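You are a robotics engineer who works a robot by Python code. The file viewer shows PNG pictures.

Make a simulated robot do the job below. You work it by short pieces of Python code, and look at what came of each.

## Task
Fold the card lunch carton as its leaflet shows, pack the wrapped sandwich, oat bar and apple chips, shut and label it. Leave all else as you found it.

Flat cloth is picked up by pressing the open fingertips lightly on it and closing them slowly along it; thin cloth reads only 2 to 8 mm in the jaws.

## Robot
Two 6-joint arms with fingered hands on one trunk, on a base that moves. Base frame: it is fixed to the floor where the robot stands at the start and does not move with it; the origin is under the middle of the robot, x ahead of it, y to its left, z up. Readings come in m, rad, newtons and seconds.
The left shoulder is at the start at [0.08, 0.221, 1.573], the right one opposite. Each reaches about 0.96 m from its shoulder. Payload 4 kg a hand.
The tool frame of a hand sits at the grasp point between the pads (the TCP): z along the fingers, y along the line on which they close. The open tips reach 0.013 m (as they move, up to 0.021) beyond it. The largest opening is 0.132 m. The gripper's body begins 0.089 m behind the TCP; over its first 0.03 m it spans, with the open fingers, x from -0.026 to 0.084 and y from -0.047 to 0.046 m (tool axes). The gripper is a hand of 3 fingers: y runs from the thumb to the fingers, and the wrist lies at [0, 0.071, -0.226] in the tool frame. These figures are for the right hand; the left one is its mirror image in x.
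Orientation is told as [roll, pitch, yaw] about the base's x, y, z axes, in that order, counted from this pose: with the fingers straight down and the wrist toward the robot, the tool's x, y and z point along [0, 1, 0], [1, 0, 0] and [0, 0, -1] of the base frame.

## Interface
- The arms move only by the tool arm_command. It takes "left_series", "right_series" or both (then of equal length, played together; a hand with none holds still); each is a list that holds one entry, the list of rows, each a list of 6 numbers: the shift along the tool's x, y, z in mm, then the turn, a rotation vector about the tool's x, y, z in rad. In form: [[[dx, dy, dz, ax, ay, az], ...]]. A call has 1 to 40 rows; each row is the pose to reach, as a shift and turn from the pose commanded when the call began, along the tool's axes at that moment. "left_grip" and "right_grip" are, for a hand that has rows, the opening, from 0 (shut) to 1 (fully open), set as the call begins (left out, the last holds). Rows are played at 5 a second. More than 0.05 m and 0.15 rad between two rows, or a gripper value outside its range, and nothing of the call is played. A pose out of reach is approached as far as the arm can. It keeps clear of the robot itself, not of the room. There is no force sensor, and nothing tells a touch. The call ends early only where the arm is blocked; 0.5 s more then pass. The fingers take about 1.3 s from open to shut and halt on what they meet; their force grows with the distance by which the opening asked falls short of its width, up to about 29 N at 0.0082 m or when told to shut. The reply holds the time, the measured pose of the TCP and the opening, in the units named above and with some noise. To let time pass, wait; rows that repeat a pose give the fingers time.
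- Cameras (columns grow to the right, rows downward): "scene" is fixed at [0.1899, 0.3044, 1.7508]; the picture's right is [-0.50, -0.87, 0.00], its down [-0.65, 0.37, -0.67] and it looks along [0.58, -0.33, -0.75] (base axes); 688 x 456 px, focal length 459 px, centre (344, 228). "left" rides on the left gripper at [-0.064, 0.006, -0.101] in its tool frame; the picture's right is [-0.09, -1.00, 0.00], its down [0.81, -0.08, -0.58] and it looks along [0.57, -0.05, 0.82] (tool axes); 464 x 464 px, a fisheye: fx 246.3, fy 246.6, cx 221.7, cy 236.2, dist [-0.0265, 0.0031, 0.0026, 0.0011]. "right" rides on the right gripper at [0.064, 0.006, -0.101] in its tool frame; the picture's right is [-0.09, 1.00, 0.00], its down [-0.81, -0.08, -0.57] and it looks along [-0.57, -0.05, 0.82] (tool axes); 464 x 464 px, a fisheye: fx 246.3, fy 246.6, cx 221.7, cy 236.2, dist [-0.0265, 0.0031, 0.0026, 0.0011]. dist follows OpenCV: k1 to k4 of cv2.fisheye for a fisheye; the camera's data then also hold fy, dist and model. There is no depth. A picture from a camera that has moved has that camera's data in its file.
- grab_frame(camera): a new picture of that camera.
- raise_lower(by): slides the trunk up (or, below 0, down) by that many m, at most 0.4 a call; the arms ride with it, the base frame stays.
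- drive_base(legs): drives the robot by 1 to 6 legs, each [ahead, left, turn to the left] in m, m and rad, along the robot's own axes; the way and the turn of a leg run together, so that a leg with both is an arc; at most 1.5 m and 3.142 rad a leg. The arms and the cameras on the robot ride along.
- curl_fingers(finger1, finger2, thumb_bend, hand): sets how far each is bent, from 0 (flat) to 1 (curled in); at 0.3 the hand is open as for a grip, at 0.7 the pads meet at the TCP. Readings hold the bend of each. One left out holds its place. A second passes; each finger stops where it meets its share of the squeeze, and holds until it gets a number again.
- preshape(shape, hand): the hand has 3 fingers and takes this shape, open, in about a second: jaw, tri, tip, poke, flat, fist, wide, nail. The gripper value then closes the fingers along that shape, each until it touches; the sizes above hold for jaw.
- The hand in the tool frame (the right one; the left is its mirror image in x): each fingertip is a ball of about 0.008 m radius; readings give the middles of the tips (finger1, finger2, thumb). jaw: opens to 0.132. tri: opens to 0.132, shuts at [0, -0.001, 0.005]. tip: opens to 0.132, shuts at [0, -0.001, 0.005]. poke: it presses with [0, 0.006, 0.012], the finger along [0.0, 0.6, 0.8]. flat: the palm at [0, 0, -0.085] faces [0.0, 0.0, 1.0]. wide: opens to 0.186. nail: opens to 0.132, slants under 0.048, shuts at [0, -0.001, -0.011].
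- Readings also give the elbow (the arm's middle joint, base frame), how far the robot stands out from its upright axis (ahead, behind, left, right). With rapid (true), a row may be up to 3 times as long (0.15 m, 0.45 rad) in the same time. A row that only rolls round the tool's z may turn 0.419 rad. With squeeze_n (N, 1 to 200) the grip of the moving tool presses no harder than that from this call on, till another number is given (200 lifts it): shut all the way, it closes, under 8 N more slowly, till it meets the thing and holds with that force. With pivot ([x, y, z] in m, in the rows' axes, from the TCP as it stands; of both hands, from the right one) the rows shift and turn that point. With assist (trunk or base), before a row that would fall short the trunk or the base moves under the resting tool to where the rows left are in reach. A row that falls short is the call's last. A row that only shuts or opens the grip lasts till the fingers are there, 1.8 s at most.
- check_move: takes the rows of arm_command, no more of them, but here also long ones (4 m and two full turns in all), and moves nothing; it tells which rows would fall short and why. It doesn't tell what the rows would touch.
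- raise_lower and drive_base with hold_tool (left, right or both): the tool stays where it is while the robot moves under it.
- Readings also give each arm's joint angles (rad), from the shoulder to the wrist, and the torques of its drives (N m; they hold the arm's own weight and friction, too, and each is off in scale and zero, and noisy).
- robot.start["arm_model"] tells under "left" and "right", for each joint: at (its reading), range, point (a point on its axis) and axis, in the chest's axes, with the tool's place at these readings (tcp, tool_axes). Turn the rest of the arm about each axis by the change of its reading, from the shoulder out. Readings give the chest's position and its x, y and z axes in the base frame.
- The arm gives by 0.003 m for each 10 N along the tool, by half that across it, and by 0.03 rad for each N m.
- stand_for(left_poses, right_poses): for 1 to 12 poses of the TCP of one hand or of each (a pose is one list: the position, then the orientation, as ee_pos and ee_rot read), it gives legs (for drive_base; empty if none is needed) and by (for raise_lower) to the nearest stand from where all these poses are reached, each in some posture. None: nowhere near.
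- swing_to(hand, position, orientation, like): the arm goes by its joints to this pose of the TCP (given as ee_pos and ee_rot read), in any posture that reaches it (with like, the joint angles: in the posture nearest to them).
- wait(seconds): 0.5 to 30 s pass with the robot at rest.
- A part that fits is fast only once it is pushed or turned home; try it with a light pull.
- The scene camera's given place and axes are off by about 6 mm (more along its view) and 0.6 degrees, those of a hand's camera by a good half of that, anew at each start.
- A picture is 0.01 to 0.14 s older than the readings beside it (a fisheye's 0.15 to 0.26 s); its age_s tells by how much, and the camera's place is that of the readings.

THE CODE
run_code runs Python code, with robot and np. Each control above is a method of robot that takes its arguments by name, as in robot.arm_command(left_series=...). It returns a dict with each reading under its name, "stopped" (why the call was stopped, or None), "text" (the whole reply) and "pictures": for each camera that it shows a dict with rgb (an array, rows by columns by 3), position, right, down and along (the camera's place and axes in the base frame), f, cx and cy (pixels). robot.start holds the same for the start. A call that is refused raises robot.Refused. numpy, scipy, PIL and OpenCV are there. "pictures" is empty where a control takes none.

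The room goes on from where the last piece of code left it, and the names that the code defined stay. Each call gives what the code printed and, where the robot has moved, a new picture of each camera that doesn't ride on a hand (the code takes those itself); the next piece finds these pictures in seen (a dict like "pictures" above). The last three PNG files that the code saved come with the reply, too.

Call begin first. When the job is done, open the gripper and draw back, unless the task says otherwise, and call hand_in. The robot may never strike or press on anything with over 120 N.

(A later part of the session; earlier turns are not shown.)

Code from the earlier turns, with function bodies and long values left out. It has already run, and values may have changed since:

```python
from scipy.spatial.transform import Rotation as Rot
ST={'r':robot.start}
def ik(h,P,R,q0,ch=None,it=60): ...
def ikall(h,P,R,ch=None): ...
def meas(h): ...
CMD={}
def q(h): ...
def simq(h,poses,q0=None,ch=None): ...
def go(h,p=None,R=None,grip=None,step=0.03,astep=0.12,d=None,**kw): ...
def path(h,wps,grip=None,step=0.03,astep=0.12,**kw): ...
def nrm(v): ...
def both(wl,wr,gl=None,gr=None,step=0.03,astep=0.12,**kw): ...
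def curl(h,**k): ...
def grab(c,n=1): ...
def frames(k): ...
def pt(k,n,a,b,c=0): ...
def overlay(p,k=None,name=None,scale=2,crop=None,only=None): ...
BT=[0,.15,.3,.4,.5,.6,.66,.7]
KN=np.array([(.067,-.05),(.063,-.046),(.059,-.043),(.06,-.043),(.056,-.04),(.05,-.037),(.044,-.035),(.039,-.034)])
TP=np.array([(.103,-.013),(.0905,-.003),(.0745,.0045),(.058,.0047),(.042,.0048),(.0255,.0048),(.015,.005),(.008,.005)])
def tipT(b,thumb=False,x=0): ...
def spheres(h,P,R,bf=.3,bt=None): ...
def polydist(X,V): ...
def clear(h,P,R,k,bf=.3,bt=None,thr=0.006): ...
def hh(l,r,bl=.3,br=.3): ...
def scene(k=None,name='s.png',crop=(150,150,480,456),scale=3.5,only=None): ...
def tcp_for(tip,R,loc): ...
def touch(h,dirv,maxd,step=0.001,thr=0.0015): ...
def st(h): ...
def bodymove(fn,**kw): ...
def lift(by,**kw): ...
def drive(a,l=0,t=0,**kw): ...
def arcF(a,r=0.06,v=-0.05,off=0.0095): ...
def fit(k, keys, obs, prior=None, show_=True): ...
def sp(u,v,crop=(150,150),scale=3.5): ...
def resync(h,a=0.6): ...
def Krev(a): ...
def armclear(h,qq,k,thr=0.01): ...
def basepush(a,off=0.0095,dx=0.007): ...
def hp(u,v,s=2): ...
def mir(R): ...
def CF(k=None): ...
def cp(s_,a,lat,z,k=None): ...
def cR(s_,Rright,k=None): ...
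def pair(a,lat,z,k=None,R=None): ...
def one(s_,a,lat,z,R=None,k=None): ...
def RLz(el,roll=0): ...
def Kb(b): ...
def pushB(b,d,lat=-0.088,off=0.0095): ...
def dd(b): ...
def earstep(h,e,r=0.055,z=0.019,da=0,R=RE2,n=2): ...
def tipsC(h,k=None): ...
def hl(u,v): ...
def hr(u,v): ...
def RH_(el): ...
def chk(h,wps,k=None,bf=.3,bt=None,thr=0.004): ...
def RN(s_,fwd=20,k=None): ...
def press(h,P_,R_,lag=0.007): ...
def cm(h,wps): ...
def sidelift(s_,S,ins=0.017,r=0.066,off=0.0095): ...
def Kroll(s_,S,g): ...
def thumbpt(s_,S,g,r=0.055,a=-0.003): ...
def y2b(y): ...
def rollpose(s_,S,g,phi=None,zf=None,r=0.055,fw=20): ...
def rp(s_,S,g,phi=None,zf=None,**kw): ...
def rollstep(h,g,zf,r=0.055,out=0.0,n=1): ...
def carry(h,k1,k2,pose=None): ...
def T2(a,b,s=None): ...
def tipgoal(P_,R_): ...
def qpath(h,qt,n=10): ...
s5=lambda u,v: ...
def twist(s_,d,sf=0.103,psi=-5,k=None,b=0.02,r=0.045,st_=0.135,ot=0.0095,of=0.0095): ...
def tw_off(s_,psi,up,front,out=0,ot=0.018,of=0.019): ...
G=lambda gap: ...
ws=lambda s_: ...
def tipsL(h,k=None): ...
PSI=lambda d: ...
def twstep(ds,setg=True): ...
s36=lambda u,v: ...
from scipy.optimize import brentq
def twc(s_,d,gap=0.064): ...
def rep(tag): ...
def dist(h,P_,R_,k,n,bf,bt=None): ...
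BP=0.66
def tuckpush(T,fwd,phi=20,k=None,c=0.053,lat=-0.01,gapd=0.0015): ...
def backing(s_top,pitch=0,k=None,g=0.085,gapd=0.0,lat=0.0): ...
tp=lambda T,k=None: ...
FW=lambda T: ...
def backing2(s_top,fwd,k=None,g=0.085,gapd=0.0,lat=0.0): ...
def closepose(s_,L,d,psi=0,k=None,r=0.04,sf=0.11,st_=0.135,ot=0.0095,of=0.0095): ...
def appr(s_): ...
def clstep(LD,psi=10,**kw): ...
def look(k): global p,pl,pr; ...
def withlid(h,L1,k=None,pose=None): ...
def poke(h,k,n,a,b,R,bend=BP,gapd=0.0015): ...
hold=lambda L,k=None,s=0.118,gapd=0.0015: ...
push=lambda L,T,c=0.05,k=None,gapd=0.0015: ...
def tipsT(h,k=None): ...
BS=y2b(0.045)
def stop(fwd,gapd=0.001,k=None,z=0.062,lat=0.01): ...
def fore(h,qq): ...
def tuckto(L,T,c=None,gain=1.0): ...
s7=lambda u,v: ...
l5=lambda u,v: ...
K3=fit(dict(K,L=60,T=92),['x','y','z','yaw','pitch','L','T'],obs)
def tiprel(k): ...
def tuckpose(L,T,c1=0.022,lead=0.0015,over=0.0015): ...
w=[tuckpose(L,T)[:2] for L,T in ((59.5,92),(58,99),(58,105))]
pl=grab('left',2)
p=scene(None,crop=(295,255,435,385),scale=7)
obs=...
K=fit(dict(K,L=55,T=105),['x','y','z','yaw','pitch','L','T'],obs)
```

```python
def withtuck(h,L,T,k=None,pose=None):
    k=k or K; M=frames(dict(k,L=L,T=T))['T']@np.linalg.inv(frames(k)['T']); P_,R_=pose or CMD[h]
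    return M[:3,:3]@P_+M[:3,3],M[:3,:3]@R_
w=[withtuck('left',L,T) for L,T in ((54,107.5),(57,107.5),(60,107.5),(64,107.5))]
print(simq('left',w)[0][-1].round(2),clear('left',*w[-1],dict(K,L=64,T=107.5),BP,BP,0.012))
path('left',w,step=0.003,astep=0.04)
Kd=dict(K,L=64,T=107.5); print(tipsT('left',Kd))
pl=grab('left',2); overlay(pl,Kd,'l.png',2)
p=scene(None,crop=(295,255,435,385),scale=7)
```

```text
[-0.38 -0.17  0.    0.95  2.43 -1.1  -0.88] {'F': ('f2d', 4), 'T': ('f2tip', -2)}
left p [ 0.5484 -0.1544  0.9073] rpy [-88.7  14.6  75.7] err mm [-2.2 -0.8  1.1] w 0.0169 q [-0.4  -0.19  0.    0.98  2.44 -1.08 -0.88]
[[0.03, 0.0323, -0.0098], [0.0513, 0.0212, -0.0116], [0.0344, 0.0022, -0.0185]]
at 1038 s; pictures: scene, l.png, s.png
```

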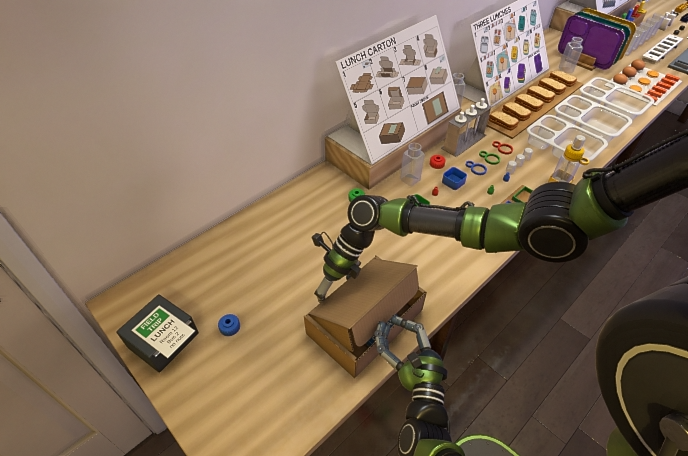

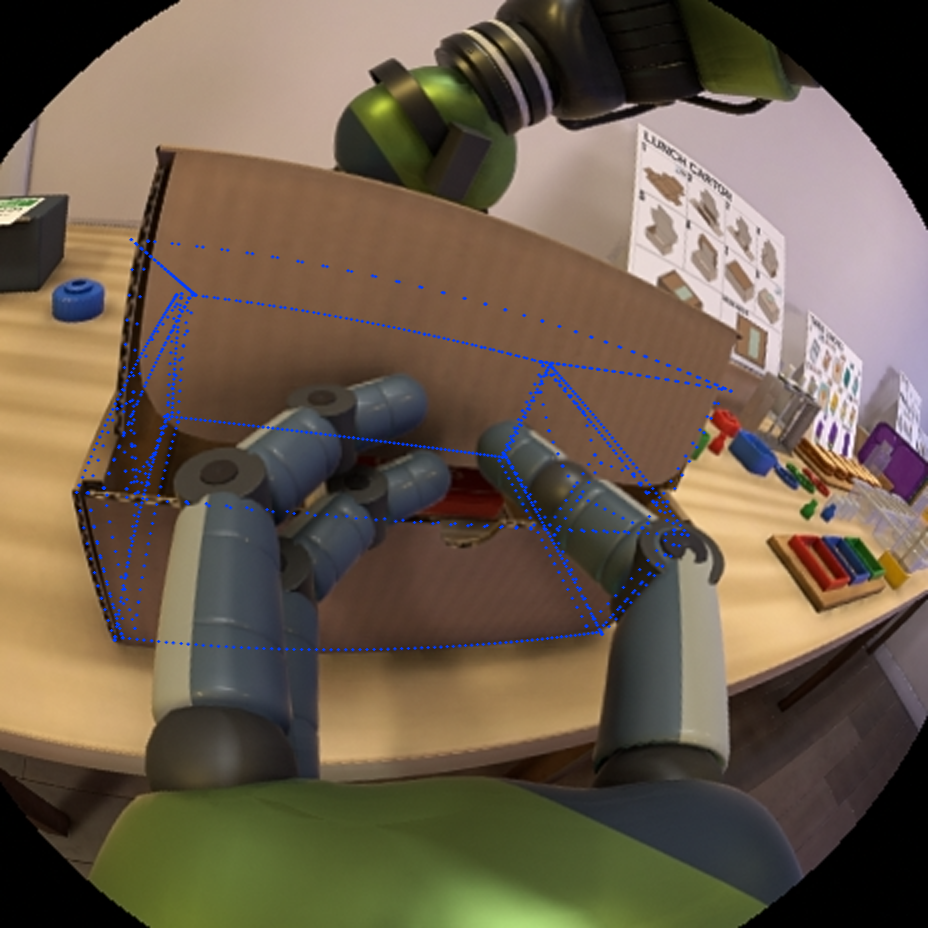

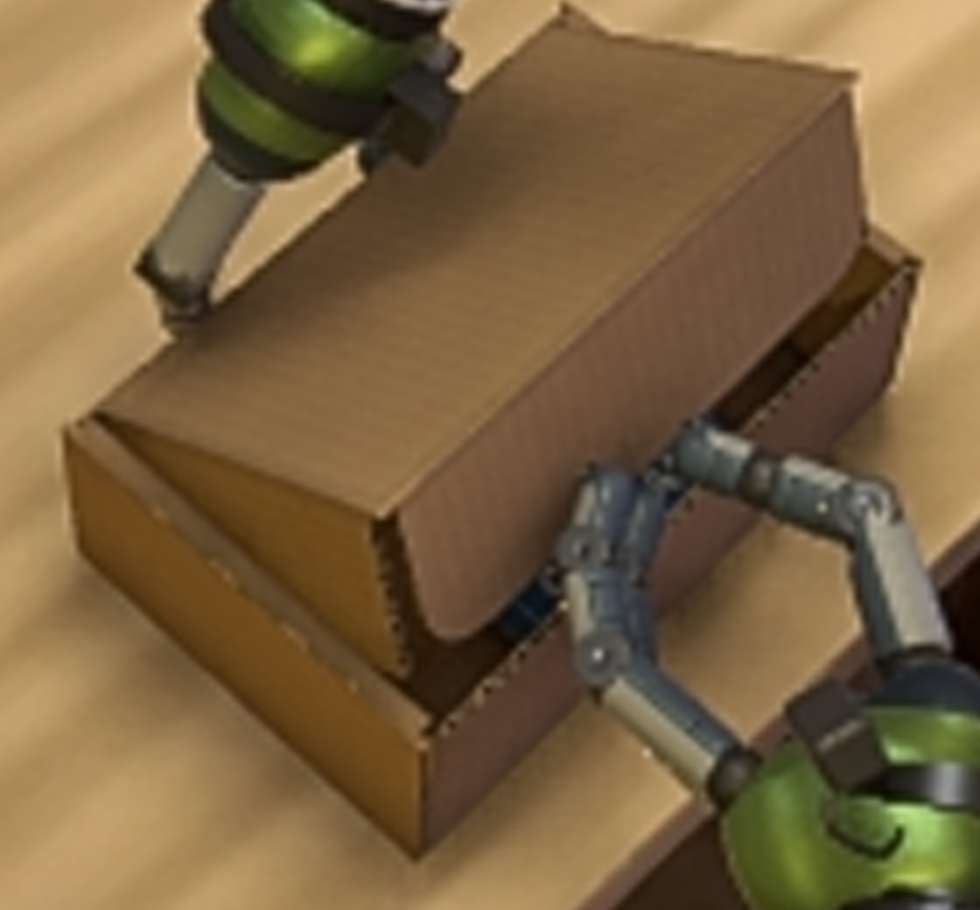

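```python
obs=[(p,'SL',(0.078,0.1953),s7(64,429)),(p,'SR',(0.078,-0.1953),s7(565,6)),(p,'L',(0.3055,-0.1065),s7(858,74)),(p,'L',(0.3055,0.1065),s7(378,517)),(p,'T',((0.3785,0.08),(0.3785,-0.08)),s7(520,598)),(p,'T',((0.3785,0.08),(0.3785,-0.08)),s7(780,343)),
(p,'SL',(-0.078,0.1953),s7(425,742)),(p,'base',(-0.078,0.119),s7(419,860)),(p,'base',(0.078,0.119),s7(80,550)),(p,'SR',(-0.078,-0.1953),s7(921,262)),
(pl,'L',(0.3055,0.1065),hp(159,148)),(pl,'L',(0.3055,-0.1065),hp(740,338)),(pl,'T',((0.3785,0.08),(0.3785,-0.08)),hp(460,466)),(pl,'SL',(-0.078,0.1953),hp(76,493)),(pl,'base',(-0.078,0.119),hp(116,641)),(pl,'F',((-0.1535,0.08),(-0.1535,-0.08)),hp(400,517))]
K=fit(dict(K,L=55,T=108,z=0.8015,pitch=0),['x','y','yaw','L','T'],obs); print(tiprel(K),tipsT('left'),tipsC('right'))
PR0,RR0=CMD['right']; pm=meas('right')[0]
dd=lambda P_,k=None: min(dist('right',P_,RR0,k or K,n,BS)[0] for n in ('B','L'))
d0=dd(pm); print('model gap now',d0,'lag',PR0-pm,ST['r']['right_bend'])
C=CF()[1]
def iron(ang_or_s):
    pass
pts=[]
cur=pm.copy(); dirn=C@np.array([0,0,1.])
for i in range(36):
    g=np.array([(dd(cur+C[:,j]*0.0005)-dd(cur-C[:,j]*0.0005)) for j in (0,2)]); g/=np.linalg.norm(g); nrmv=C[:,0]*g[0]+C[:,2]*g[1]; tang=-C[:,0]*g[1]+C[:,2]*g[0]
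    cur=cur+tang*0.003
    for _ in range(3): cur=cur+nrmv*(d0-dd(cur))
    pts.append(cur.copy())
print(((np.array(pts)-CF()[0])@C)[::3].round(4)); print([dist('right',x,RR0,K,'L',BS)[1] for x in pts[::3]])
print(hh(CMD['left'],(pts[-1],RR0),BP,BS))
```

```text
{'x': 0.6317, 'y': -0.1703, 'yaw': 2.401, 'L': 55.2392, 'T': 108.1018} res [ 0.4 -0.6  0.3 -0.   0.5  0.5  0.9 -0.4  0.4 -0.2  0.3  1.2  0.2  0.9 -0.   0.1  0.3  0.7  0.5  0.9 -0.8 -1.5 -0.1  0.9 -0.5 -1.3 -0.2 -0.8]
tip inside wall by 7.8 mm, above wall top by 15.6 mm [[0.0546, 0.0335, -0.0096], [0.076, 0.0225, -0.0085], [0.0603, 0.0036, -0.0179]] [[0.1117, -0.0304, 0.0661], [0.0883, -0.0326, 0.0619], [0.0904, 0.056, 0.0616]]
model gap now 0.0005324905762994301 lag [-0.0028  0.0004 -0.0009] [0.48, 0.49, 0.45]
[[0.0935 0.0115 0.0709]
 [0.0921 0.0115 0.0797]
 [0.0894 0.0115 0.0883]
 [0.083  0.0115 0.0946]
 [0.0755 0.0115 0.0996]
 [0.0681 0.0115 0.1046]
 [0.0606 0.0115 0.1096]
 [0.0531 0.0115 0.1147]
 [0.0457 0.0115 0.1197]
 [0.0382 0.0115 0.1247]
 [0.0307 0.0115 0.1297]
 [0.0233 0.0115 0.1347]]
['f2d', 'f2d', 'f2tip', 'f2tip', 'f2tip', 'f2tip', 'f2tip', 'f2tip', 'f2tip', 'f2tip', 'f2tip', 'f2tip']
(73, 'f1tip', 'thd')
at 1038 s; pictures: none, as the robot has not moved
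```

```python
lagv=PR0-pm
path('right',[(x+lagv,RR0) for x in pts[1:30:2]],step=0.007)
print(tipsL('right'),tipsT('left'))
pl=grab('left',2); overlay(pl,K,'l.png',2)
p=scene(K,crop=(295,255,435,385),scale=7)
```

```text
right p [ 0.6636 -0.1586  0.9311] rpy [ 12.3  -1.5 -81.8] err mm [ 2.  -1.6  2.5] w 0.0719 q [-0.35  0.21  0.    1.4   0.62 -1.27  1.68]
[[0.0481, -0.0317, -0.026], [0.0653, -0.033, -0.0097], [0.0629, 0.0522, -0.0111]] [[0.0547, 0.0292, -0.0103], [0.0776, 0.0299, -0.0019], [0.0614, 0.0038, -0.0182]]
at 1042 s; pictures: scene, l.png, s.png
```

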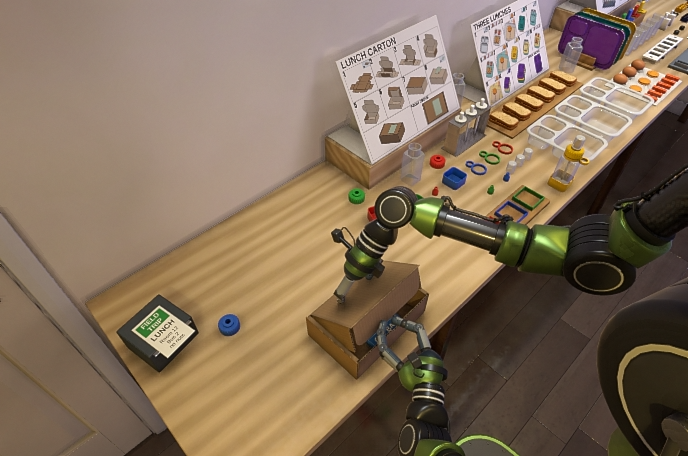

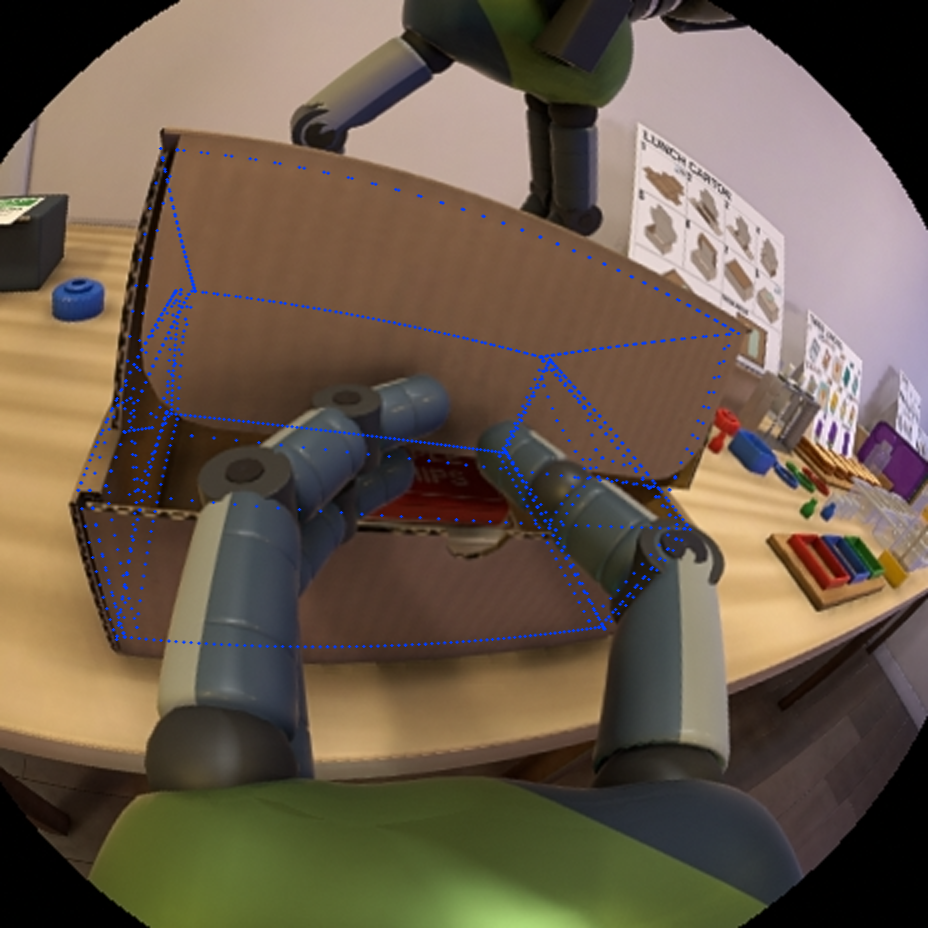

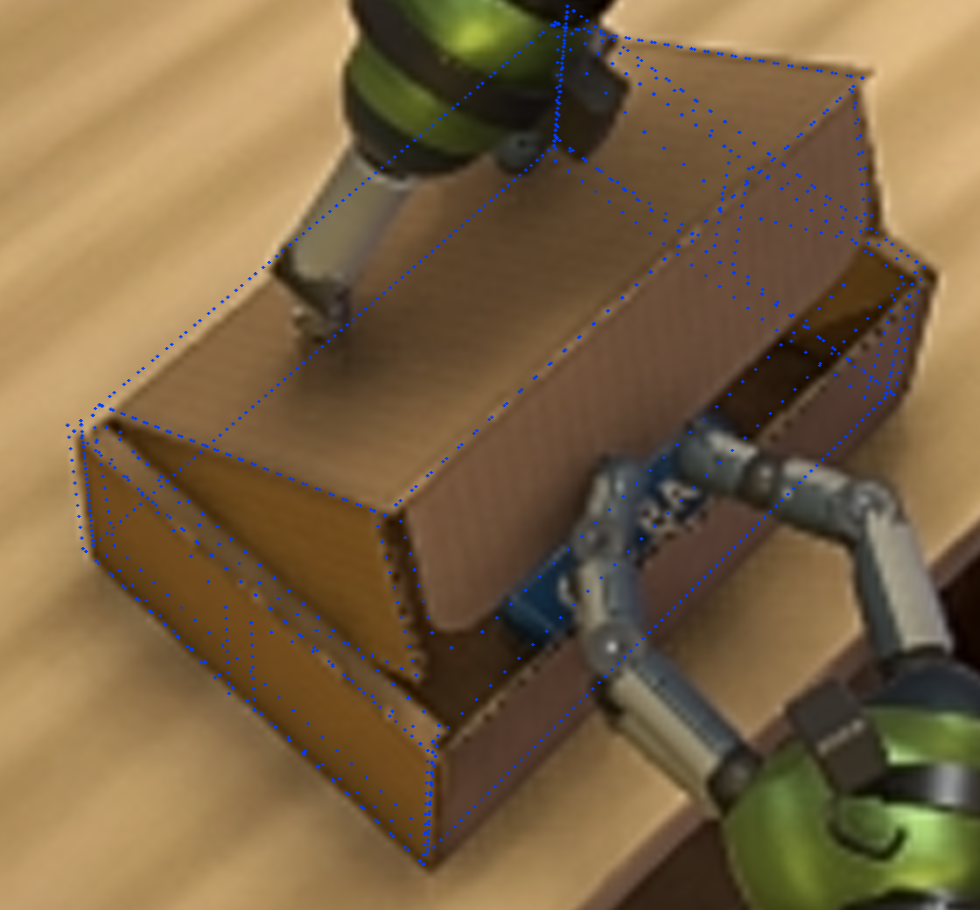

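```python
obs=[(p,'SL',(0.078,0.1953),s7(78,440)),(p,'L',(0.3055,-0.1065),s7(874,72)),(p,'L',(0.3055,0.1065),s7(386,515)),(p,'T',((0.3785,0.08),(0.3785,-0.08)),s7(520,586)),(p,'T',((0.3785,0.08),(0.3785,-0.08)),s7(770,343)),
(p,'SL',(-0.078,0.1953),s7(441,755)),(p,'base',(-0.078,0.119),s7(431,870)),(p,'base',(0.078,0.119),s7(94,560)),(p,'SR',(-0.078,-0.1953),s7(937,273)),
(pl,'L',(0.3055,0.1065),hp(163,130)),(pl,'L',(0.3055,-0.1065),hp(746,329)),(pl,'T',((0.3785,0.08),(0.3785,-0.08)),hp(460,452)),(pl,'SL',(-0.078,0.1953),hp(71,504)),(pl,'base',(-0.078,0.119),hp(112,651)),(pl,'F',((-0.1535,0.08),(-0.1535,-0.08)),hp(400,531))]
K=fit(dict(K,L=53,T=115),['x','y','yaw','L','T'],obs); print(tiprel(K),tipsT('left'),tipsL('right'))
sdir=frames(K)['L'][:3,0]; C=CF()[1]
Pl,Rl=CMD['left']; Pr,Rr=CMD['right']
wl=[(Pl+C@np.array([-0.045*t,0,0.008*t]),Rl) for t in np.linspace(0,1,10)[1:]]
wr=[(Pr+sdir*0.05*t,Rr) for t in np.linspace(0,1,10)[1:]]
both(wl,wr,step=0.01); robot.wait(seconds=1.0)
print(tipsL('right'))
pl=grab('left',2); overlay(pl,dict(K,T=80),'l.png',2)
p=scene(dict(K,T=80),crop=(295,255,445,395),scale=7)
```

```text
{'x': 0.6259, 'y': -0.1707, 'yaw': 2.275, 'L': 53.0948, 'T': 113.1844} res [ 0.3 -0.7 -0.4  0.2  0.7 -0.5  0.2 -0.2  0.   1.1  0.3  1.2 -0.3  0.1  0.2  0.7 -0.5  0.4  0.7 -0.9 -0.   0.8 -0.1 -0.1 -0.   0.6]
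tip inside wall by 14.7 mm, above wall top by 19.3 mm [[0.058, 0.0292, -0.0096], [0.0813, 0.0299, -0.0024], [0.0643, 0.0038, -0.0178]] [[0.0443, -0.0314, -0.0277], [0.0608, -0.0328, -0.0107], [0.0587, 0.0525, -0.0121]]
left p [ 0.5058 -0.1583  0.9138] rpy [-88.8  14.7  75.5] err mm [ 0.2 -2.9 -0.4] w 0.0169 q [-0.51 -0.3   0.    1.09  2.56 -1.03 -0.95]
right p [ 0.6226 -0.1596  0.9588] rpy [ 11.9  -1.5 -81.6] err mm [ 1.3 -1.   0.8] w 0.0726 q [-0.38  0.1   0.    1.62  0.59 -1.35  1.77]
[[0.0936, -0.0307, -0.0259], [0.1097, -0.034, -0.0087], [0.1083, 0.0531, -0.0102]]
at 1045 s; pictures: scene, l.png, s.png
```

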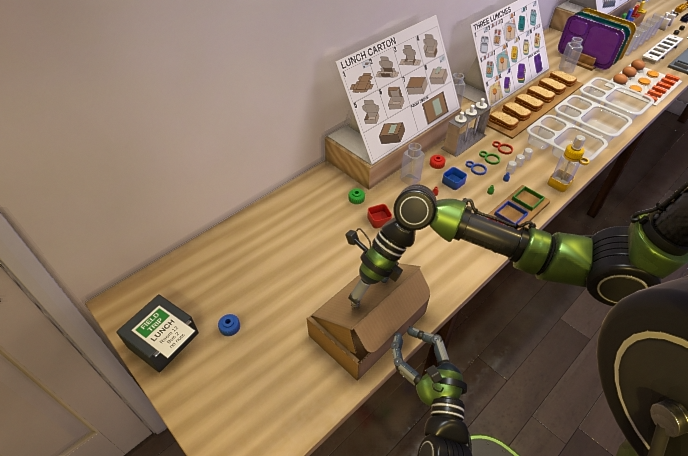

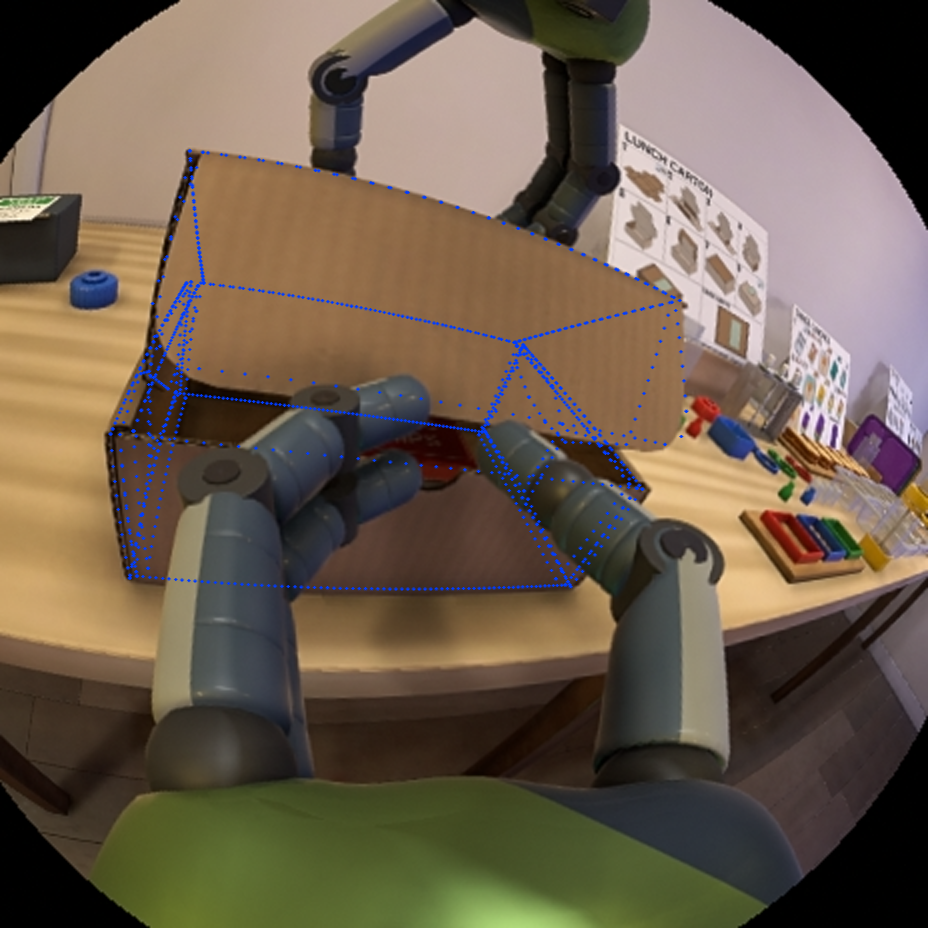

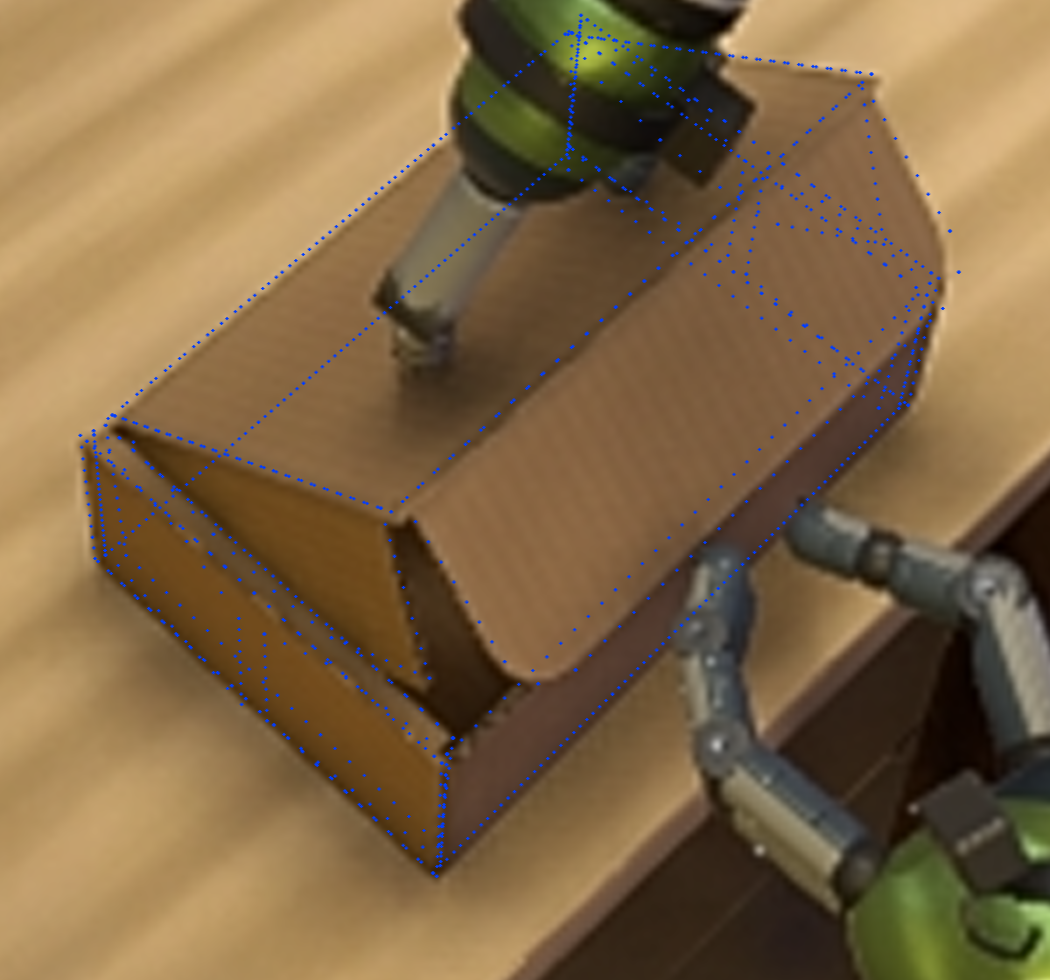

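```python
obs=[(p,'SL',(0.078,0.1953),s7(83,444)),(p,'L',(0.3055,-0.1065),s7(880,79)),(p,'L',(0.3055,0.1065),s7(393,523)),(p,'T',((0.3785,0.08),(0.3785,-0.08)),s7(640,601)),(p,'T',((0.3785,0.08),(0.3785,-0.08)),s7(850,398)),
(p,'SL',(-0.078,0.1953),s7(445,760)),(p,'base',(-0.078,0.119),s7(435,876)),(p,'base',(0.078,0.119),s7(99,563)),
(pl,'L',(0.3055,0.1065),hp(187,152)),(pl,'L',(0.3055,-0.1065),hp(686,303)),(pl,'T',((0.3785,0.08),(0.3785,-0.08)),hp(240,391)),(pl,'T',((0.3785,0.08),(0.3785,-0.08)),hp(600,444)),(pl,'SL',(-0.078,0.1953),hp(107,434)),(pl,'base',(-0.078,0.119),hp(126,580)),(pl,'SR',(-0.078,-0.1953),hp(650,490))]
K=fit(dict(K,L=53,T=85),['x','y','yaw','L','T'],obs)
def lidnow(pl,k=None):
    pass
P_keep=CMD['right']
path('right',[withlid('right',K['L']-8)],step=0.003); robot.wait(seconds=1.5)
pl=grab('left',2); overlay(pl,dict(K,L=K['L']-8),'l.png',2)
p=scene(dict(K,L=K['L']-8),crop=(295,255,445,395),scale=7)
```

```text
{'x': 0.6233, 'y': -0.1712, 'yaw': 1.7828, 'L': 53.5424, 'T': 87.2024} res [ 0.4 -1.1  0.2  0.6  0.6 -0.6  0.5  0.5 -0.   1.   0.3  0.9 -0.2 -0.2  0.2  0.8 -1.1  1.2  1.   0.1  0.7  1.2 -0.   0.1 -2.3  1.8]
right p [ 0.6316 -0.1606  0.9687] rpy [  3.9  -0.6 -81.4] err mm [-1.1 -2.4  0.7] w 0.0723 q [-0.34  0.21  0.    1.52  0.65 -1.48  1.83]
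at 1049 s; pictures: scene, l.png, s.png
```

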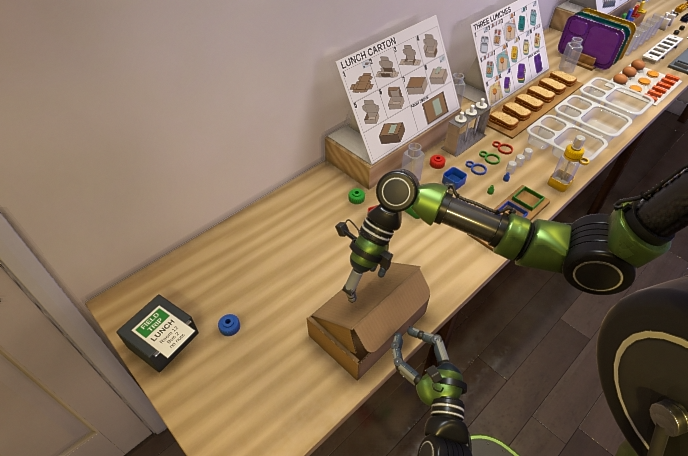

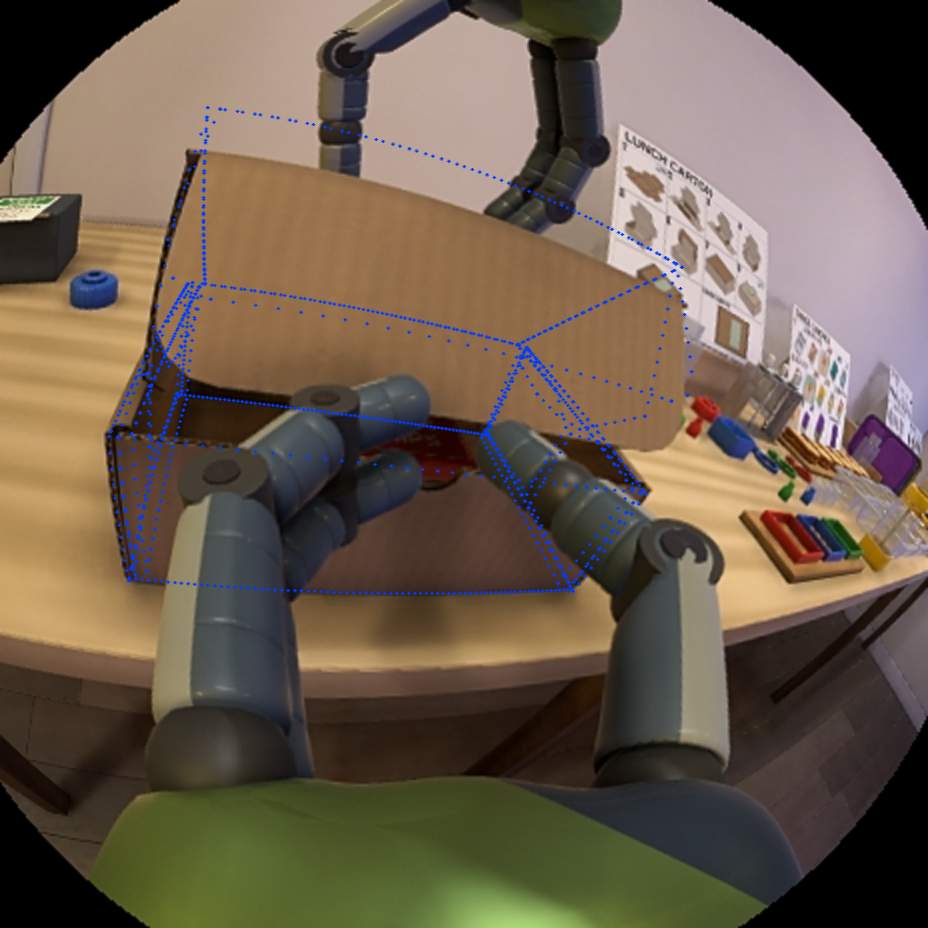

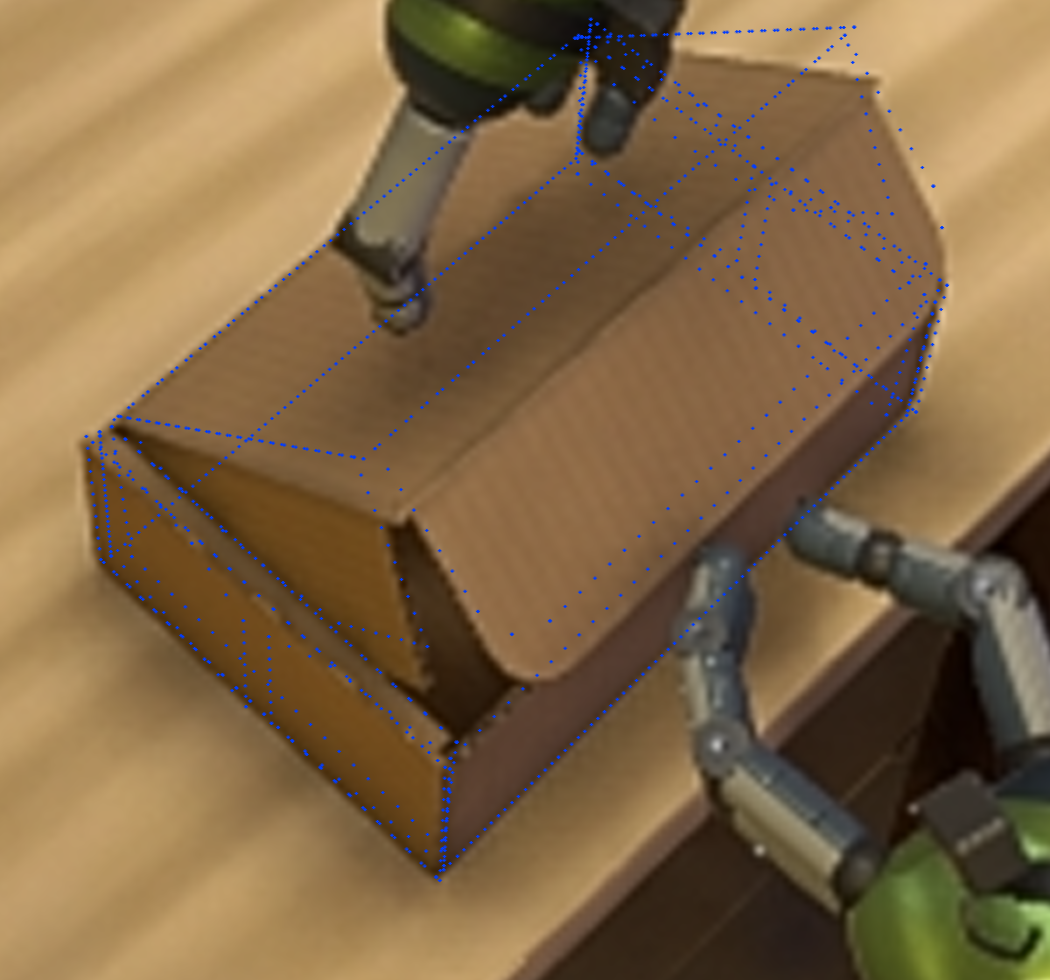

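```python
import inspect
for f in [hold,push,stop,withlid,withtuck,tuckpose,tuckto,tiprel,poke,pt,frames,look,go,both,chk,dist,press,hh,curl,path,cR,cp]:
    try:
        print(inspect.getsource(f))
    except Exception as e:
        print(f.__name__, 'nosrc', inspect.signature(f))
print(K)
st()
```

```text
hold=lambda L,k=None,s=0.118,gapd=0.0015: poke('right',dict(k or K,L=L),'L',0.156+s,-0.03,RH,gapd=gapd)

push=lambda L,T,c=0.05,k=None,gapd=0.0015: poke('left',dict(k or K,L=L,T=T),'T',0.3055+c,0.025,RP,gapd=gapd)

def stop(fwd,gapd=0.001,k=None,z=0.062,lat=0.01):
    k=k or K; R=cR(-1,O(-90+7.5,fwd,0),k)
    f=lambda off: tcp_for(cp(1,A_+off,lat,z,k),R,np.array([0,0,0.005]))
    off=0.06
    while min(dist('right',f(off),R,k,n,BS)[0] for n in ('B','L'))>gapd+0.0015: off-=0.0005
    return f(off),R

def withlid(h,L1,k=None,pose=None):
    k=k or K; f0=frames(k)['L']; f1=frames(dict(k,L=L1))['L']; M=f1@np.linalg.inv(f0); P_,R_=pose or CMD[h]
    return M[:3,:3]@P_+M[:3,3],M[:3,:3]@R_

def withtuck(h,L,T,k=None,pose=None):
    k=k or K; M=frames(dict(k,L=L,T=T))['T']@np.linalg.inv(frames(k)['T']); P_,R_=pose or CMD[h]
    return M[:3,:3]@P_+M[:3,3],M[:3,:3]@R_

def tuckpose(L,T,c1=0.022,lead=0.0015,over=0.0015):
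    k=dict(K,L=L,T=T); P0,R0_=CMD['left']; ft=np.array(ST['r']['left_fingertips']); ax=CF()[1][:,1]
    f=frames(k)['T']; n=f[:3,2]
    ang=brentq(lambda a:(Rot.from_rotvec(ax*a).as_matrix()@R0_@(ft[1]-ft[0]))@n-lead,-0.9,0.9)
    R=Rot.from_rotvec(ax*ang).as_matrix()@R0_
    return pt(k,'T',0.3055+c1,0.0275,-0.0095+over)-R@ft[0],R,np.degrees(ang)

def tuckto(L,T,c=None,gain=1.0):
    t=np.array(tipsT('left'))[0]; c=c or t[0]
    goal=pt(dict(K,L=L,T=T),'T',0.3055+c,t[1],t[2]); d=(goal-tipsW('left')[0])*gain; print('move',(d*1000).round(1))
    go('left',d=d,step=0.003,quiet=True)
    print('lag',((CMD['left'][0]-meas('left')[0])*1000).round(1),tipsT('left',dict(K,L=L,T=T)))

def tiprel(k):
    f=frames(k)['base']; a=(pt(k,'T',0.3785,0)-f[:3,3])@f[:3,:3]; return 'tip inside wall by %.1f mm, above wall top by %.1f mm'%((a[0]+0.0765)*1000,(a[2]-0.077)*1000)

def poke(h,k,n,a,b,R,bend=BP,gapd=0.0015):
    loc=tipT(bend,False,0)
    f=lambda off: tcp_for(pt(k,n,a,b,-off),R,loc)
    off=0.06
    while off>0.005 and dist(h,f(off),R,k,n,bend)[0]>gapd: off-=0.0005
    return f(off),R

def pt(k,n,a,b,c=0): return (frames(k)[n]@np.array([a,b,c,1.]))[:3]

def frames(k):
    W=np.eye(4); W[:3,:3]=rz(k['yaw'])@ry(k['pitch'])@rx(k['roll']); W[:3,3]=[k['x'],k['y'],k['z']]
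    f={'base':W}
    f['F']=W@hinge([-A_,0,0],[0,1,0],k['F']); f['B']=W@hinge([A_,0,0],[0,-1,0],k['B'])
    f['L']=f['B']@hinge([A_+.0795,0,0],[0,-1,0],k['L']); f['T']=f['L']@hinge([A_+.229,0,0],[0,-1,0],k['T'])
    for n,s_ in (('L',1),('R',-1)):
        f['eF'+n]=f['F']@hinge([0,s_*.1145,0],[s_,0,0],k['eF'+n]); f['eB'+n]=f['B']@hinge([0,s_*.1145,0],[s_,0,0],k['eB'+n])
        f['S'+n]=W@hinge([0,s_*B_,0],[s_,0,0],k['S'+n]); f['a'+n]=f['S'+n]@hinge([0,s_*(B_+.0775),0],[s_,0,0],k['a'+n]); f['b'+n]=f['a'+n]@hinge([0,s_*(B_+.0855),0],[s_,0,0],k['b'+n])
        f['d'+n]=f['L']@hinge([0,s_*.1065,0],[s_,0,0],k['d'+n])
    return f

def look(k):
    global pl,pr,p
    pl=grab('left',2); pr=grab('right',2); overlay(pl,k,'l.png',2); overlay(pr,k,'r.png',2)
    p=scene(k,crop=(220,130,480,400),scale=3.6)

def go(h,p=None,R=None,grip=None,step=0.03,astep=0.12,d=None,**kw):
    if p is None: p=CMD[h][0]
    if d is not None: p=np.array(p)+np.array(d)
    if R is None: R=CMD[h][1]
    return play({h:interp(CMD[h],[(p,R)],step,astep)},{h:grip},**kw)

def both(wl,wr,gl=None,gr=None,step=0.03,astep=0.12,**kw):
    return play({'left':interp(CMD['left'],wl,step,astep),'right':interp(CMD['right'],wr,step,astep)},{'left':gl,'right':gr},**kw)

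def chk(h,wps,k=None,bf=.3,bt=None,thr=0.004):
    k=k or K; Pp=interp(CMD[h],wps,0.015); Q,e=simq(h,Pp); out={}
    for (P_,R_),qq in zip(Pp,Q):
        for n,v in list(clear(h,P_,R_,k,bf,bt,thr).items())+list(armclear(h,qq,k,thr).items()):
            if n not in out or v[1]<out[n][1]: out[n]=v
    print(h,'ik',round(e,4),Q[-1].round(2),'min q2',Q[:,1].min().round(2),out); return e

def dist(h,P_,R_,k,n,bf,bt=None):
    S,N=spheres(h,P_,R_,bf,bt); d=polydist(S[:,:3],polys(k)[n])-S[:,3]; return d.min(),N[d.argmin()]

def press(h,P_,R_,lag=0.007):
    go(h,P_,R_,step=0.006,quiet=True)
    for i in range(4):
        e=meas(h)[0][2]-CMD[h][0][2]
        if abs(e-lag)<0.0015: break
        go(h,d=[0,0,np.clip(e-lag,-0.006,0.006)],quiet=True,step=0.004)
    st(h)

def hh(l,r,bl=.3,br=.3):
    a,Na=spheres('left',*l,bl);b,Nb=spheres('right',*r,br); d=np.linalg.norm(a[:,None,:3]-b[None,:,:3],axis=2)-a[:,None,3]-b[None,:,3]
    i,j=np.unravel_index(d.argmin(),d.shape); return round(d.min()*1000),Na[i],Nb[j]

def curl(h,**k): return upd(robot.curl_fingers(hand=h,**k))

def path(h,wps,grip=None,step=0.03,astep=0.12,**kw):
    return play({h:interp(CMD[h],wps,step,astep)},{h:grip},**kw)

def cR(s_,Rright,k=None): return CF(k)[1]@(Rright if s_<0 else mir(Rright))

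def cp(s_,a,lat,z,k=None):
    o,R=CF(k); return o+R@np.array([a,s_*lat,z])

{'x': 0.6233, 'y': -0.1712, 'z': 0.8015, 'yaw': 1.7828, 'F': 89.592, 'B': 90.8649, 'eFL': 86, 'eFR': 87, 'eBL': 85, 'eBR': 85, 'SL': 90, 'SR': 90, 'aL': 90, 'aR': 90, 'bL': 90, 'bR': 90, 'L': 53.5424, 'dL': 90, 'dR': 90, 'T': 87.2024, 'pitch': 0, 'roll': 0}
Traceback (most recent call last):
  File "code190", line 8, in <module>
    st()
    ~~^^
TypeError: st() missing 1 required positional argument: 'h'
at 1049 s; pictures: none, as the robot has not moved
```

```python
st('left'); st('right'); look(K); print(tiprel(K))
```

```text
left lag [-0.3  2.8  0.5] tips [[0.5154, -0.1432, 0.9214], [0.514, -0.1482, 0.8979], [0.5067, -0.174, 0.9176]] tau [ 0.04  0.38  0.23  4.15  0.35 -0.71 -0.07]
right lag [ 1.1  2.4 -0.7] tips [[0.6506, -0.2018, 0.9644], [0.6272, -0.206, 0.9632], [0.6257, -0.119, 0.9635]] tau [-1.06 12.68 -4.19  7.58  0.36  0.12 -0.16]
tip inside wall by -15.1 mm, above wall top by 32.3 mm
at 1049 s; pictures: l.png, r.png, s.png
```

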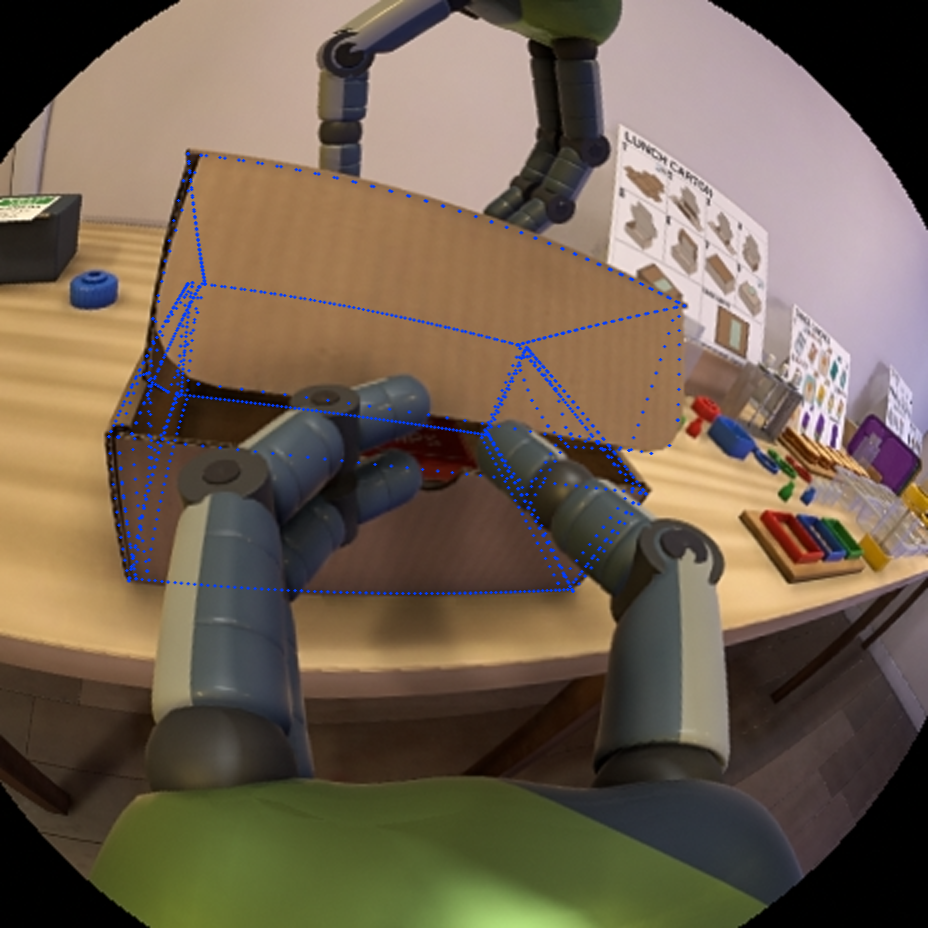

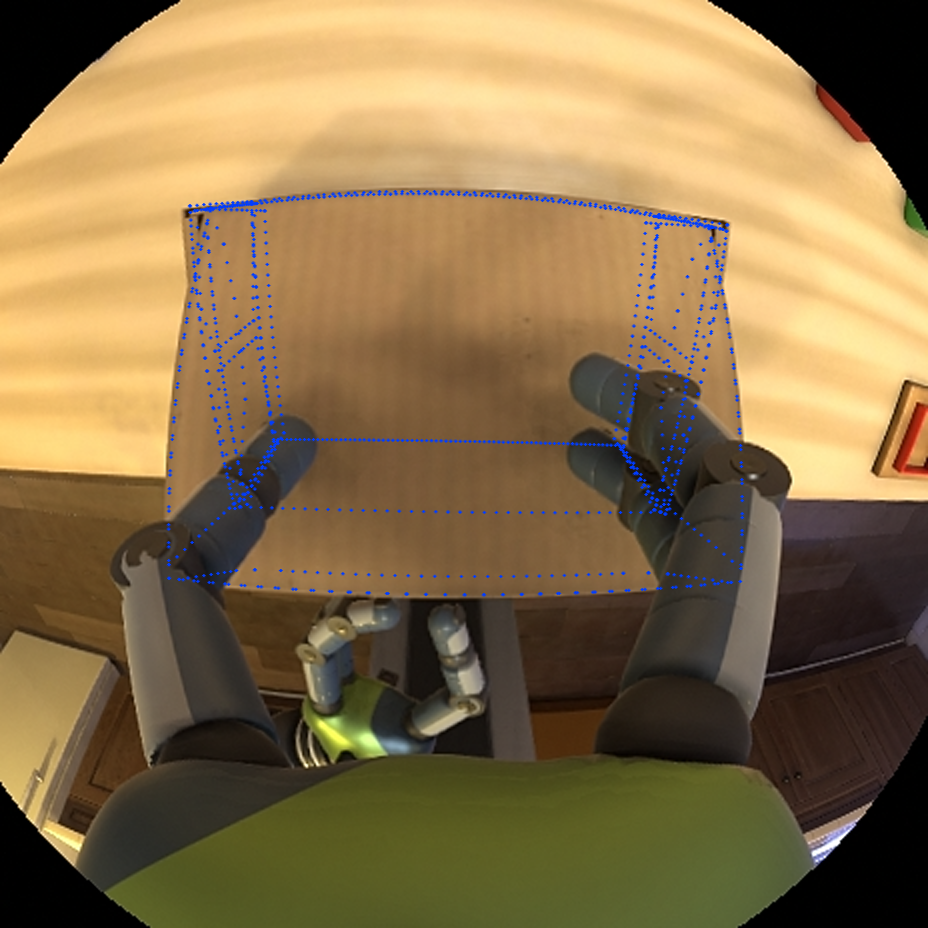

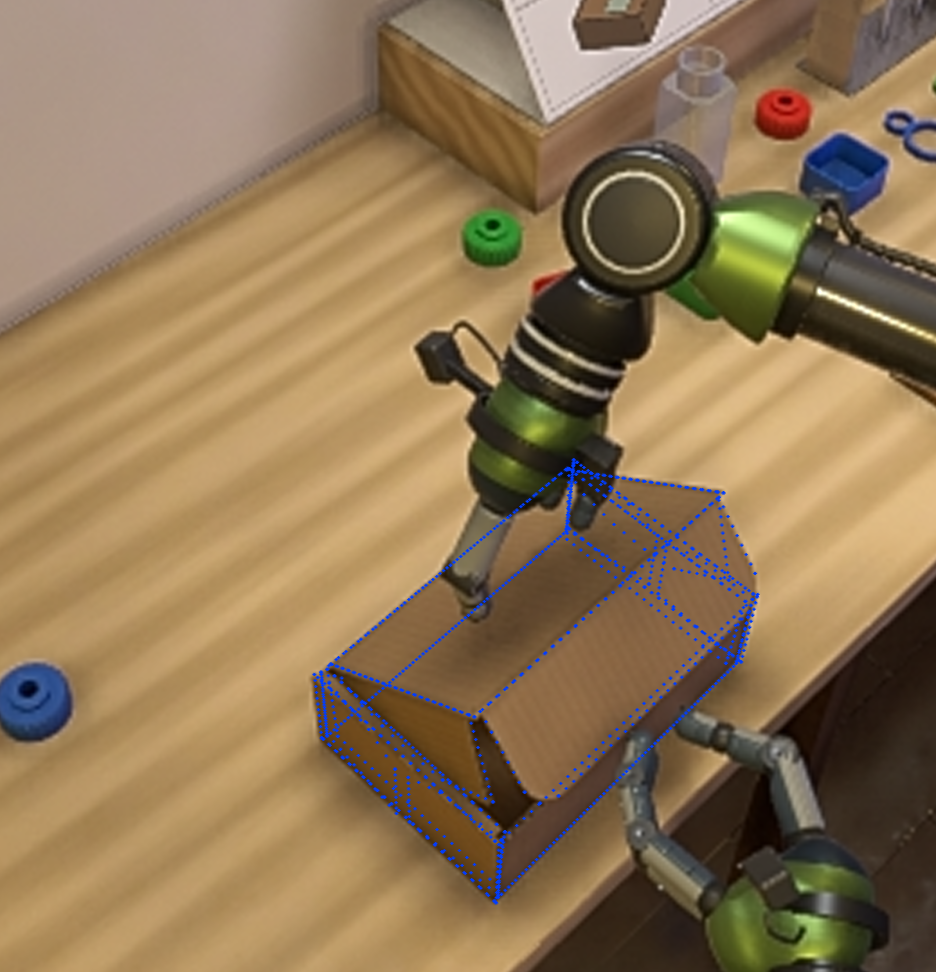

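```python
print(BT,TP.round(4).tolist(),KN.round(4).tolist(),BS,BP)
def corner(L,T,c=0.04,b=0.55,lat=0.015,k=None,gl=0.0,gt=0.0):
    k=dict(k or K,L=L,T=T)
    th=pt(k,'T',0.3055+c,lat,-(0.0095+gt))
    D=2*tipT(b)[1]
    s=brentq(lambda s: np.linalg.norm(pt(k,'L',0.156+s,lat,-(0.0095+gl))-th)-D,0.05,0.16)
    fi=pt(k,'L',0.156+s,lat,-(0.0095+gl)); y=nrm(fi-th); x=CF(k)[1][:,1]; z=np.cross(x,y)
    R=np.c_[x,y,z]; return tcp_for((th+fi)/2,R,np.array([0,0,tipT(b)[2]])),R,s
for b in (0.5,0.52,0.55):
    P_,R_,s_=corner(56,107,b=b); k=dict(K,L=56,T=107)
    print(b,P_.round(4),R_[:,2].round(2),round(s_,4),dist('left',P_,R_,k,'L',b),dist('left',P_,R_,k,'T',b))
P_,R_,s_=corner(56,107,b=0.53)
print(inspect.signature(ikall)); print(ikall('left',P_,R_))
Ps,Rs=stop(12,lat=0.015); print(Ps, hh((P_,R_),(Ps,Rs),0.53,BS))
print(q('left'),q('right'))
```

```text
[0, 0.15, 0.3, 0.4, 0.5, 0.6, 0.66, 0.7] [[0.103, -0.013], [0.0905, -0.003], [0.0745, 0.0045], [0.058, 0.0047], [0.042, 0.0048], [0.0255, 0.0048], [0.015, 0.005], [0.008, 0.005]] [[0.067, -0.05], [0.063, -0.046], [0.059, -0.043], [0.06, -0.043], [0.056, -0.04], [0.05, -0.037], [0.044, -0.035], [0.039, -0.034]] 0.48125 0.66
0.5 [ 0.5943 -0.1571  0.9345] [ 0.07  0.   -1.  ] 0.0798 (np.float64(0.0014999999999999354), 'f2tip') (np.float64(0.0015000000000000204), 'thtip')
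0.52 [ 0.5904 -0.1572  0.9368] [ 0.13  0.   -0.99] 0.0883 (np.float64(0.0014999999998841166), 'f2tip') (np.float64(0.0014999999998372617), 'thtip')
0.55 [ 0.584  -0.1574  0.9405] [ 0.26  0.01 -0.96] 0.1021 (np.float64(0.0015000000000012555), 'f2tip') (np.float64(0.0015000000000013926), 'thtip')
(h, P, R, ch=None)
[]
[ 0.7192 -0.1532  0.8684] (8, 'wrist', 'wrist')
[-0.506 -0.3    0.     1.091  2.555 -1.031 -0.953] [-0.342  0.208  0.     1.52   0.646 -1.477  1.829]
at 1049 s; pictures: none, as the robot has not moved
```

```python
for b,c in ((0.58,0.04),(0.6,0.04),(0.6,0.045),(0.61,0.042),(0.62,0.04)):
    P_,R_,s_=corner(56,107,b=b,c=c); k=dict(K,L=56,T=107)
    print(b,c,P_.round(4),R_[:,2].round(2),round(s_,4),dist('left',P_,R_,k,'L',b),dist('left',P_,R_,k,'T',b), hh((P_,R_),(Ps,Rs),b,BS))
    print('  ',[np.round(x,2).tolist() for x in ikall('left',P_,R_)])
    P2,R2=withlid('left',69,k,(P_,R_)); print('  69:',[np.round(x,2).tolist() for x in ikall('left',P2,R2)])
print(robot.start['arm_model']['left'] if False else [ (j['range']) for j in robot.start['arm_model']['left']['joints']] if 'joints' in robot.start['arm_model']['left'] else robot.start['arm_model']['left'].keys())
```

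```text
0.58 0.04 [ 0.5758 -0.1577  0.9448] [ 0.47  0.01 -0.88] 0.1192 (np.float64(0.0014999999999999736), 'f2tip') (np.float64(0.0015000000000000239), 'thtip') (40, 'f1p', 'neck')
   [[-0.55, 0.06, 0.0, 1.65, 0.11, -1.89, 0.53]]
  69: [[-0.63, -0.08, 0.0, 1.67, -0.01, -1.58, 0.59]]
Traceback (most recent call last):
  File "code193", line 2, in <module>
    P_,R_,s_=corner(56,107,b=b,c=c); k=dict(K,L=56,T=107)
             ~~~~~~^^^^^^^^^^^^^^^^
  File "code192", line 6, in corner
    s=brentq(lambda s: np.linalg.norm(pt(k,'L',0.156+s,lat,-(0.0095+gl))-th)-D,0.05,0.16)
ValueError: f(a) and f(b) must have different signs
at 1049 s; pictures: none, as the robot has not moved
```

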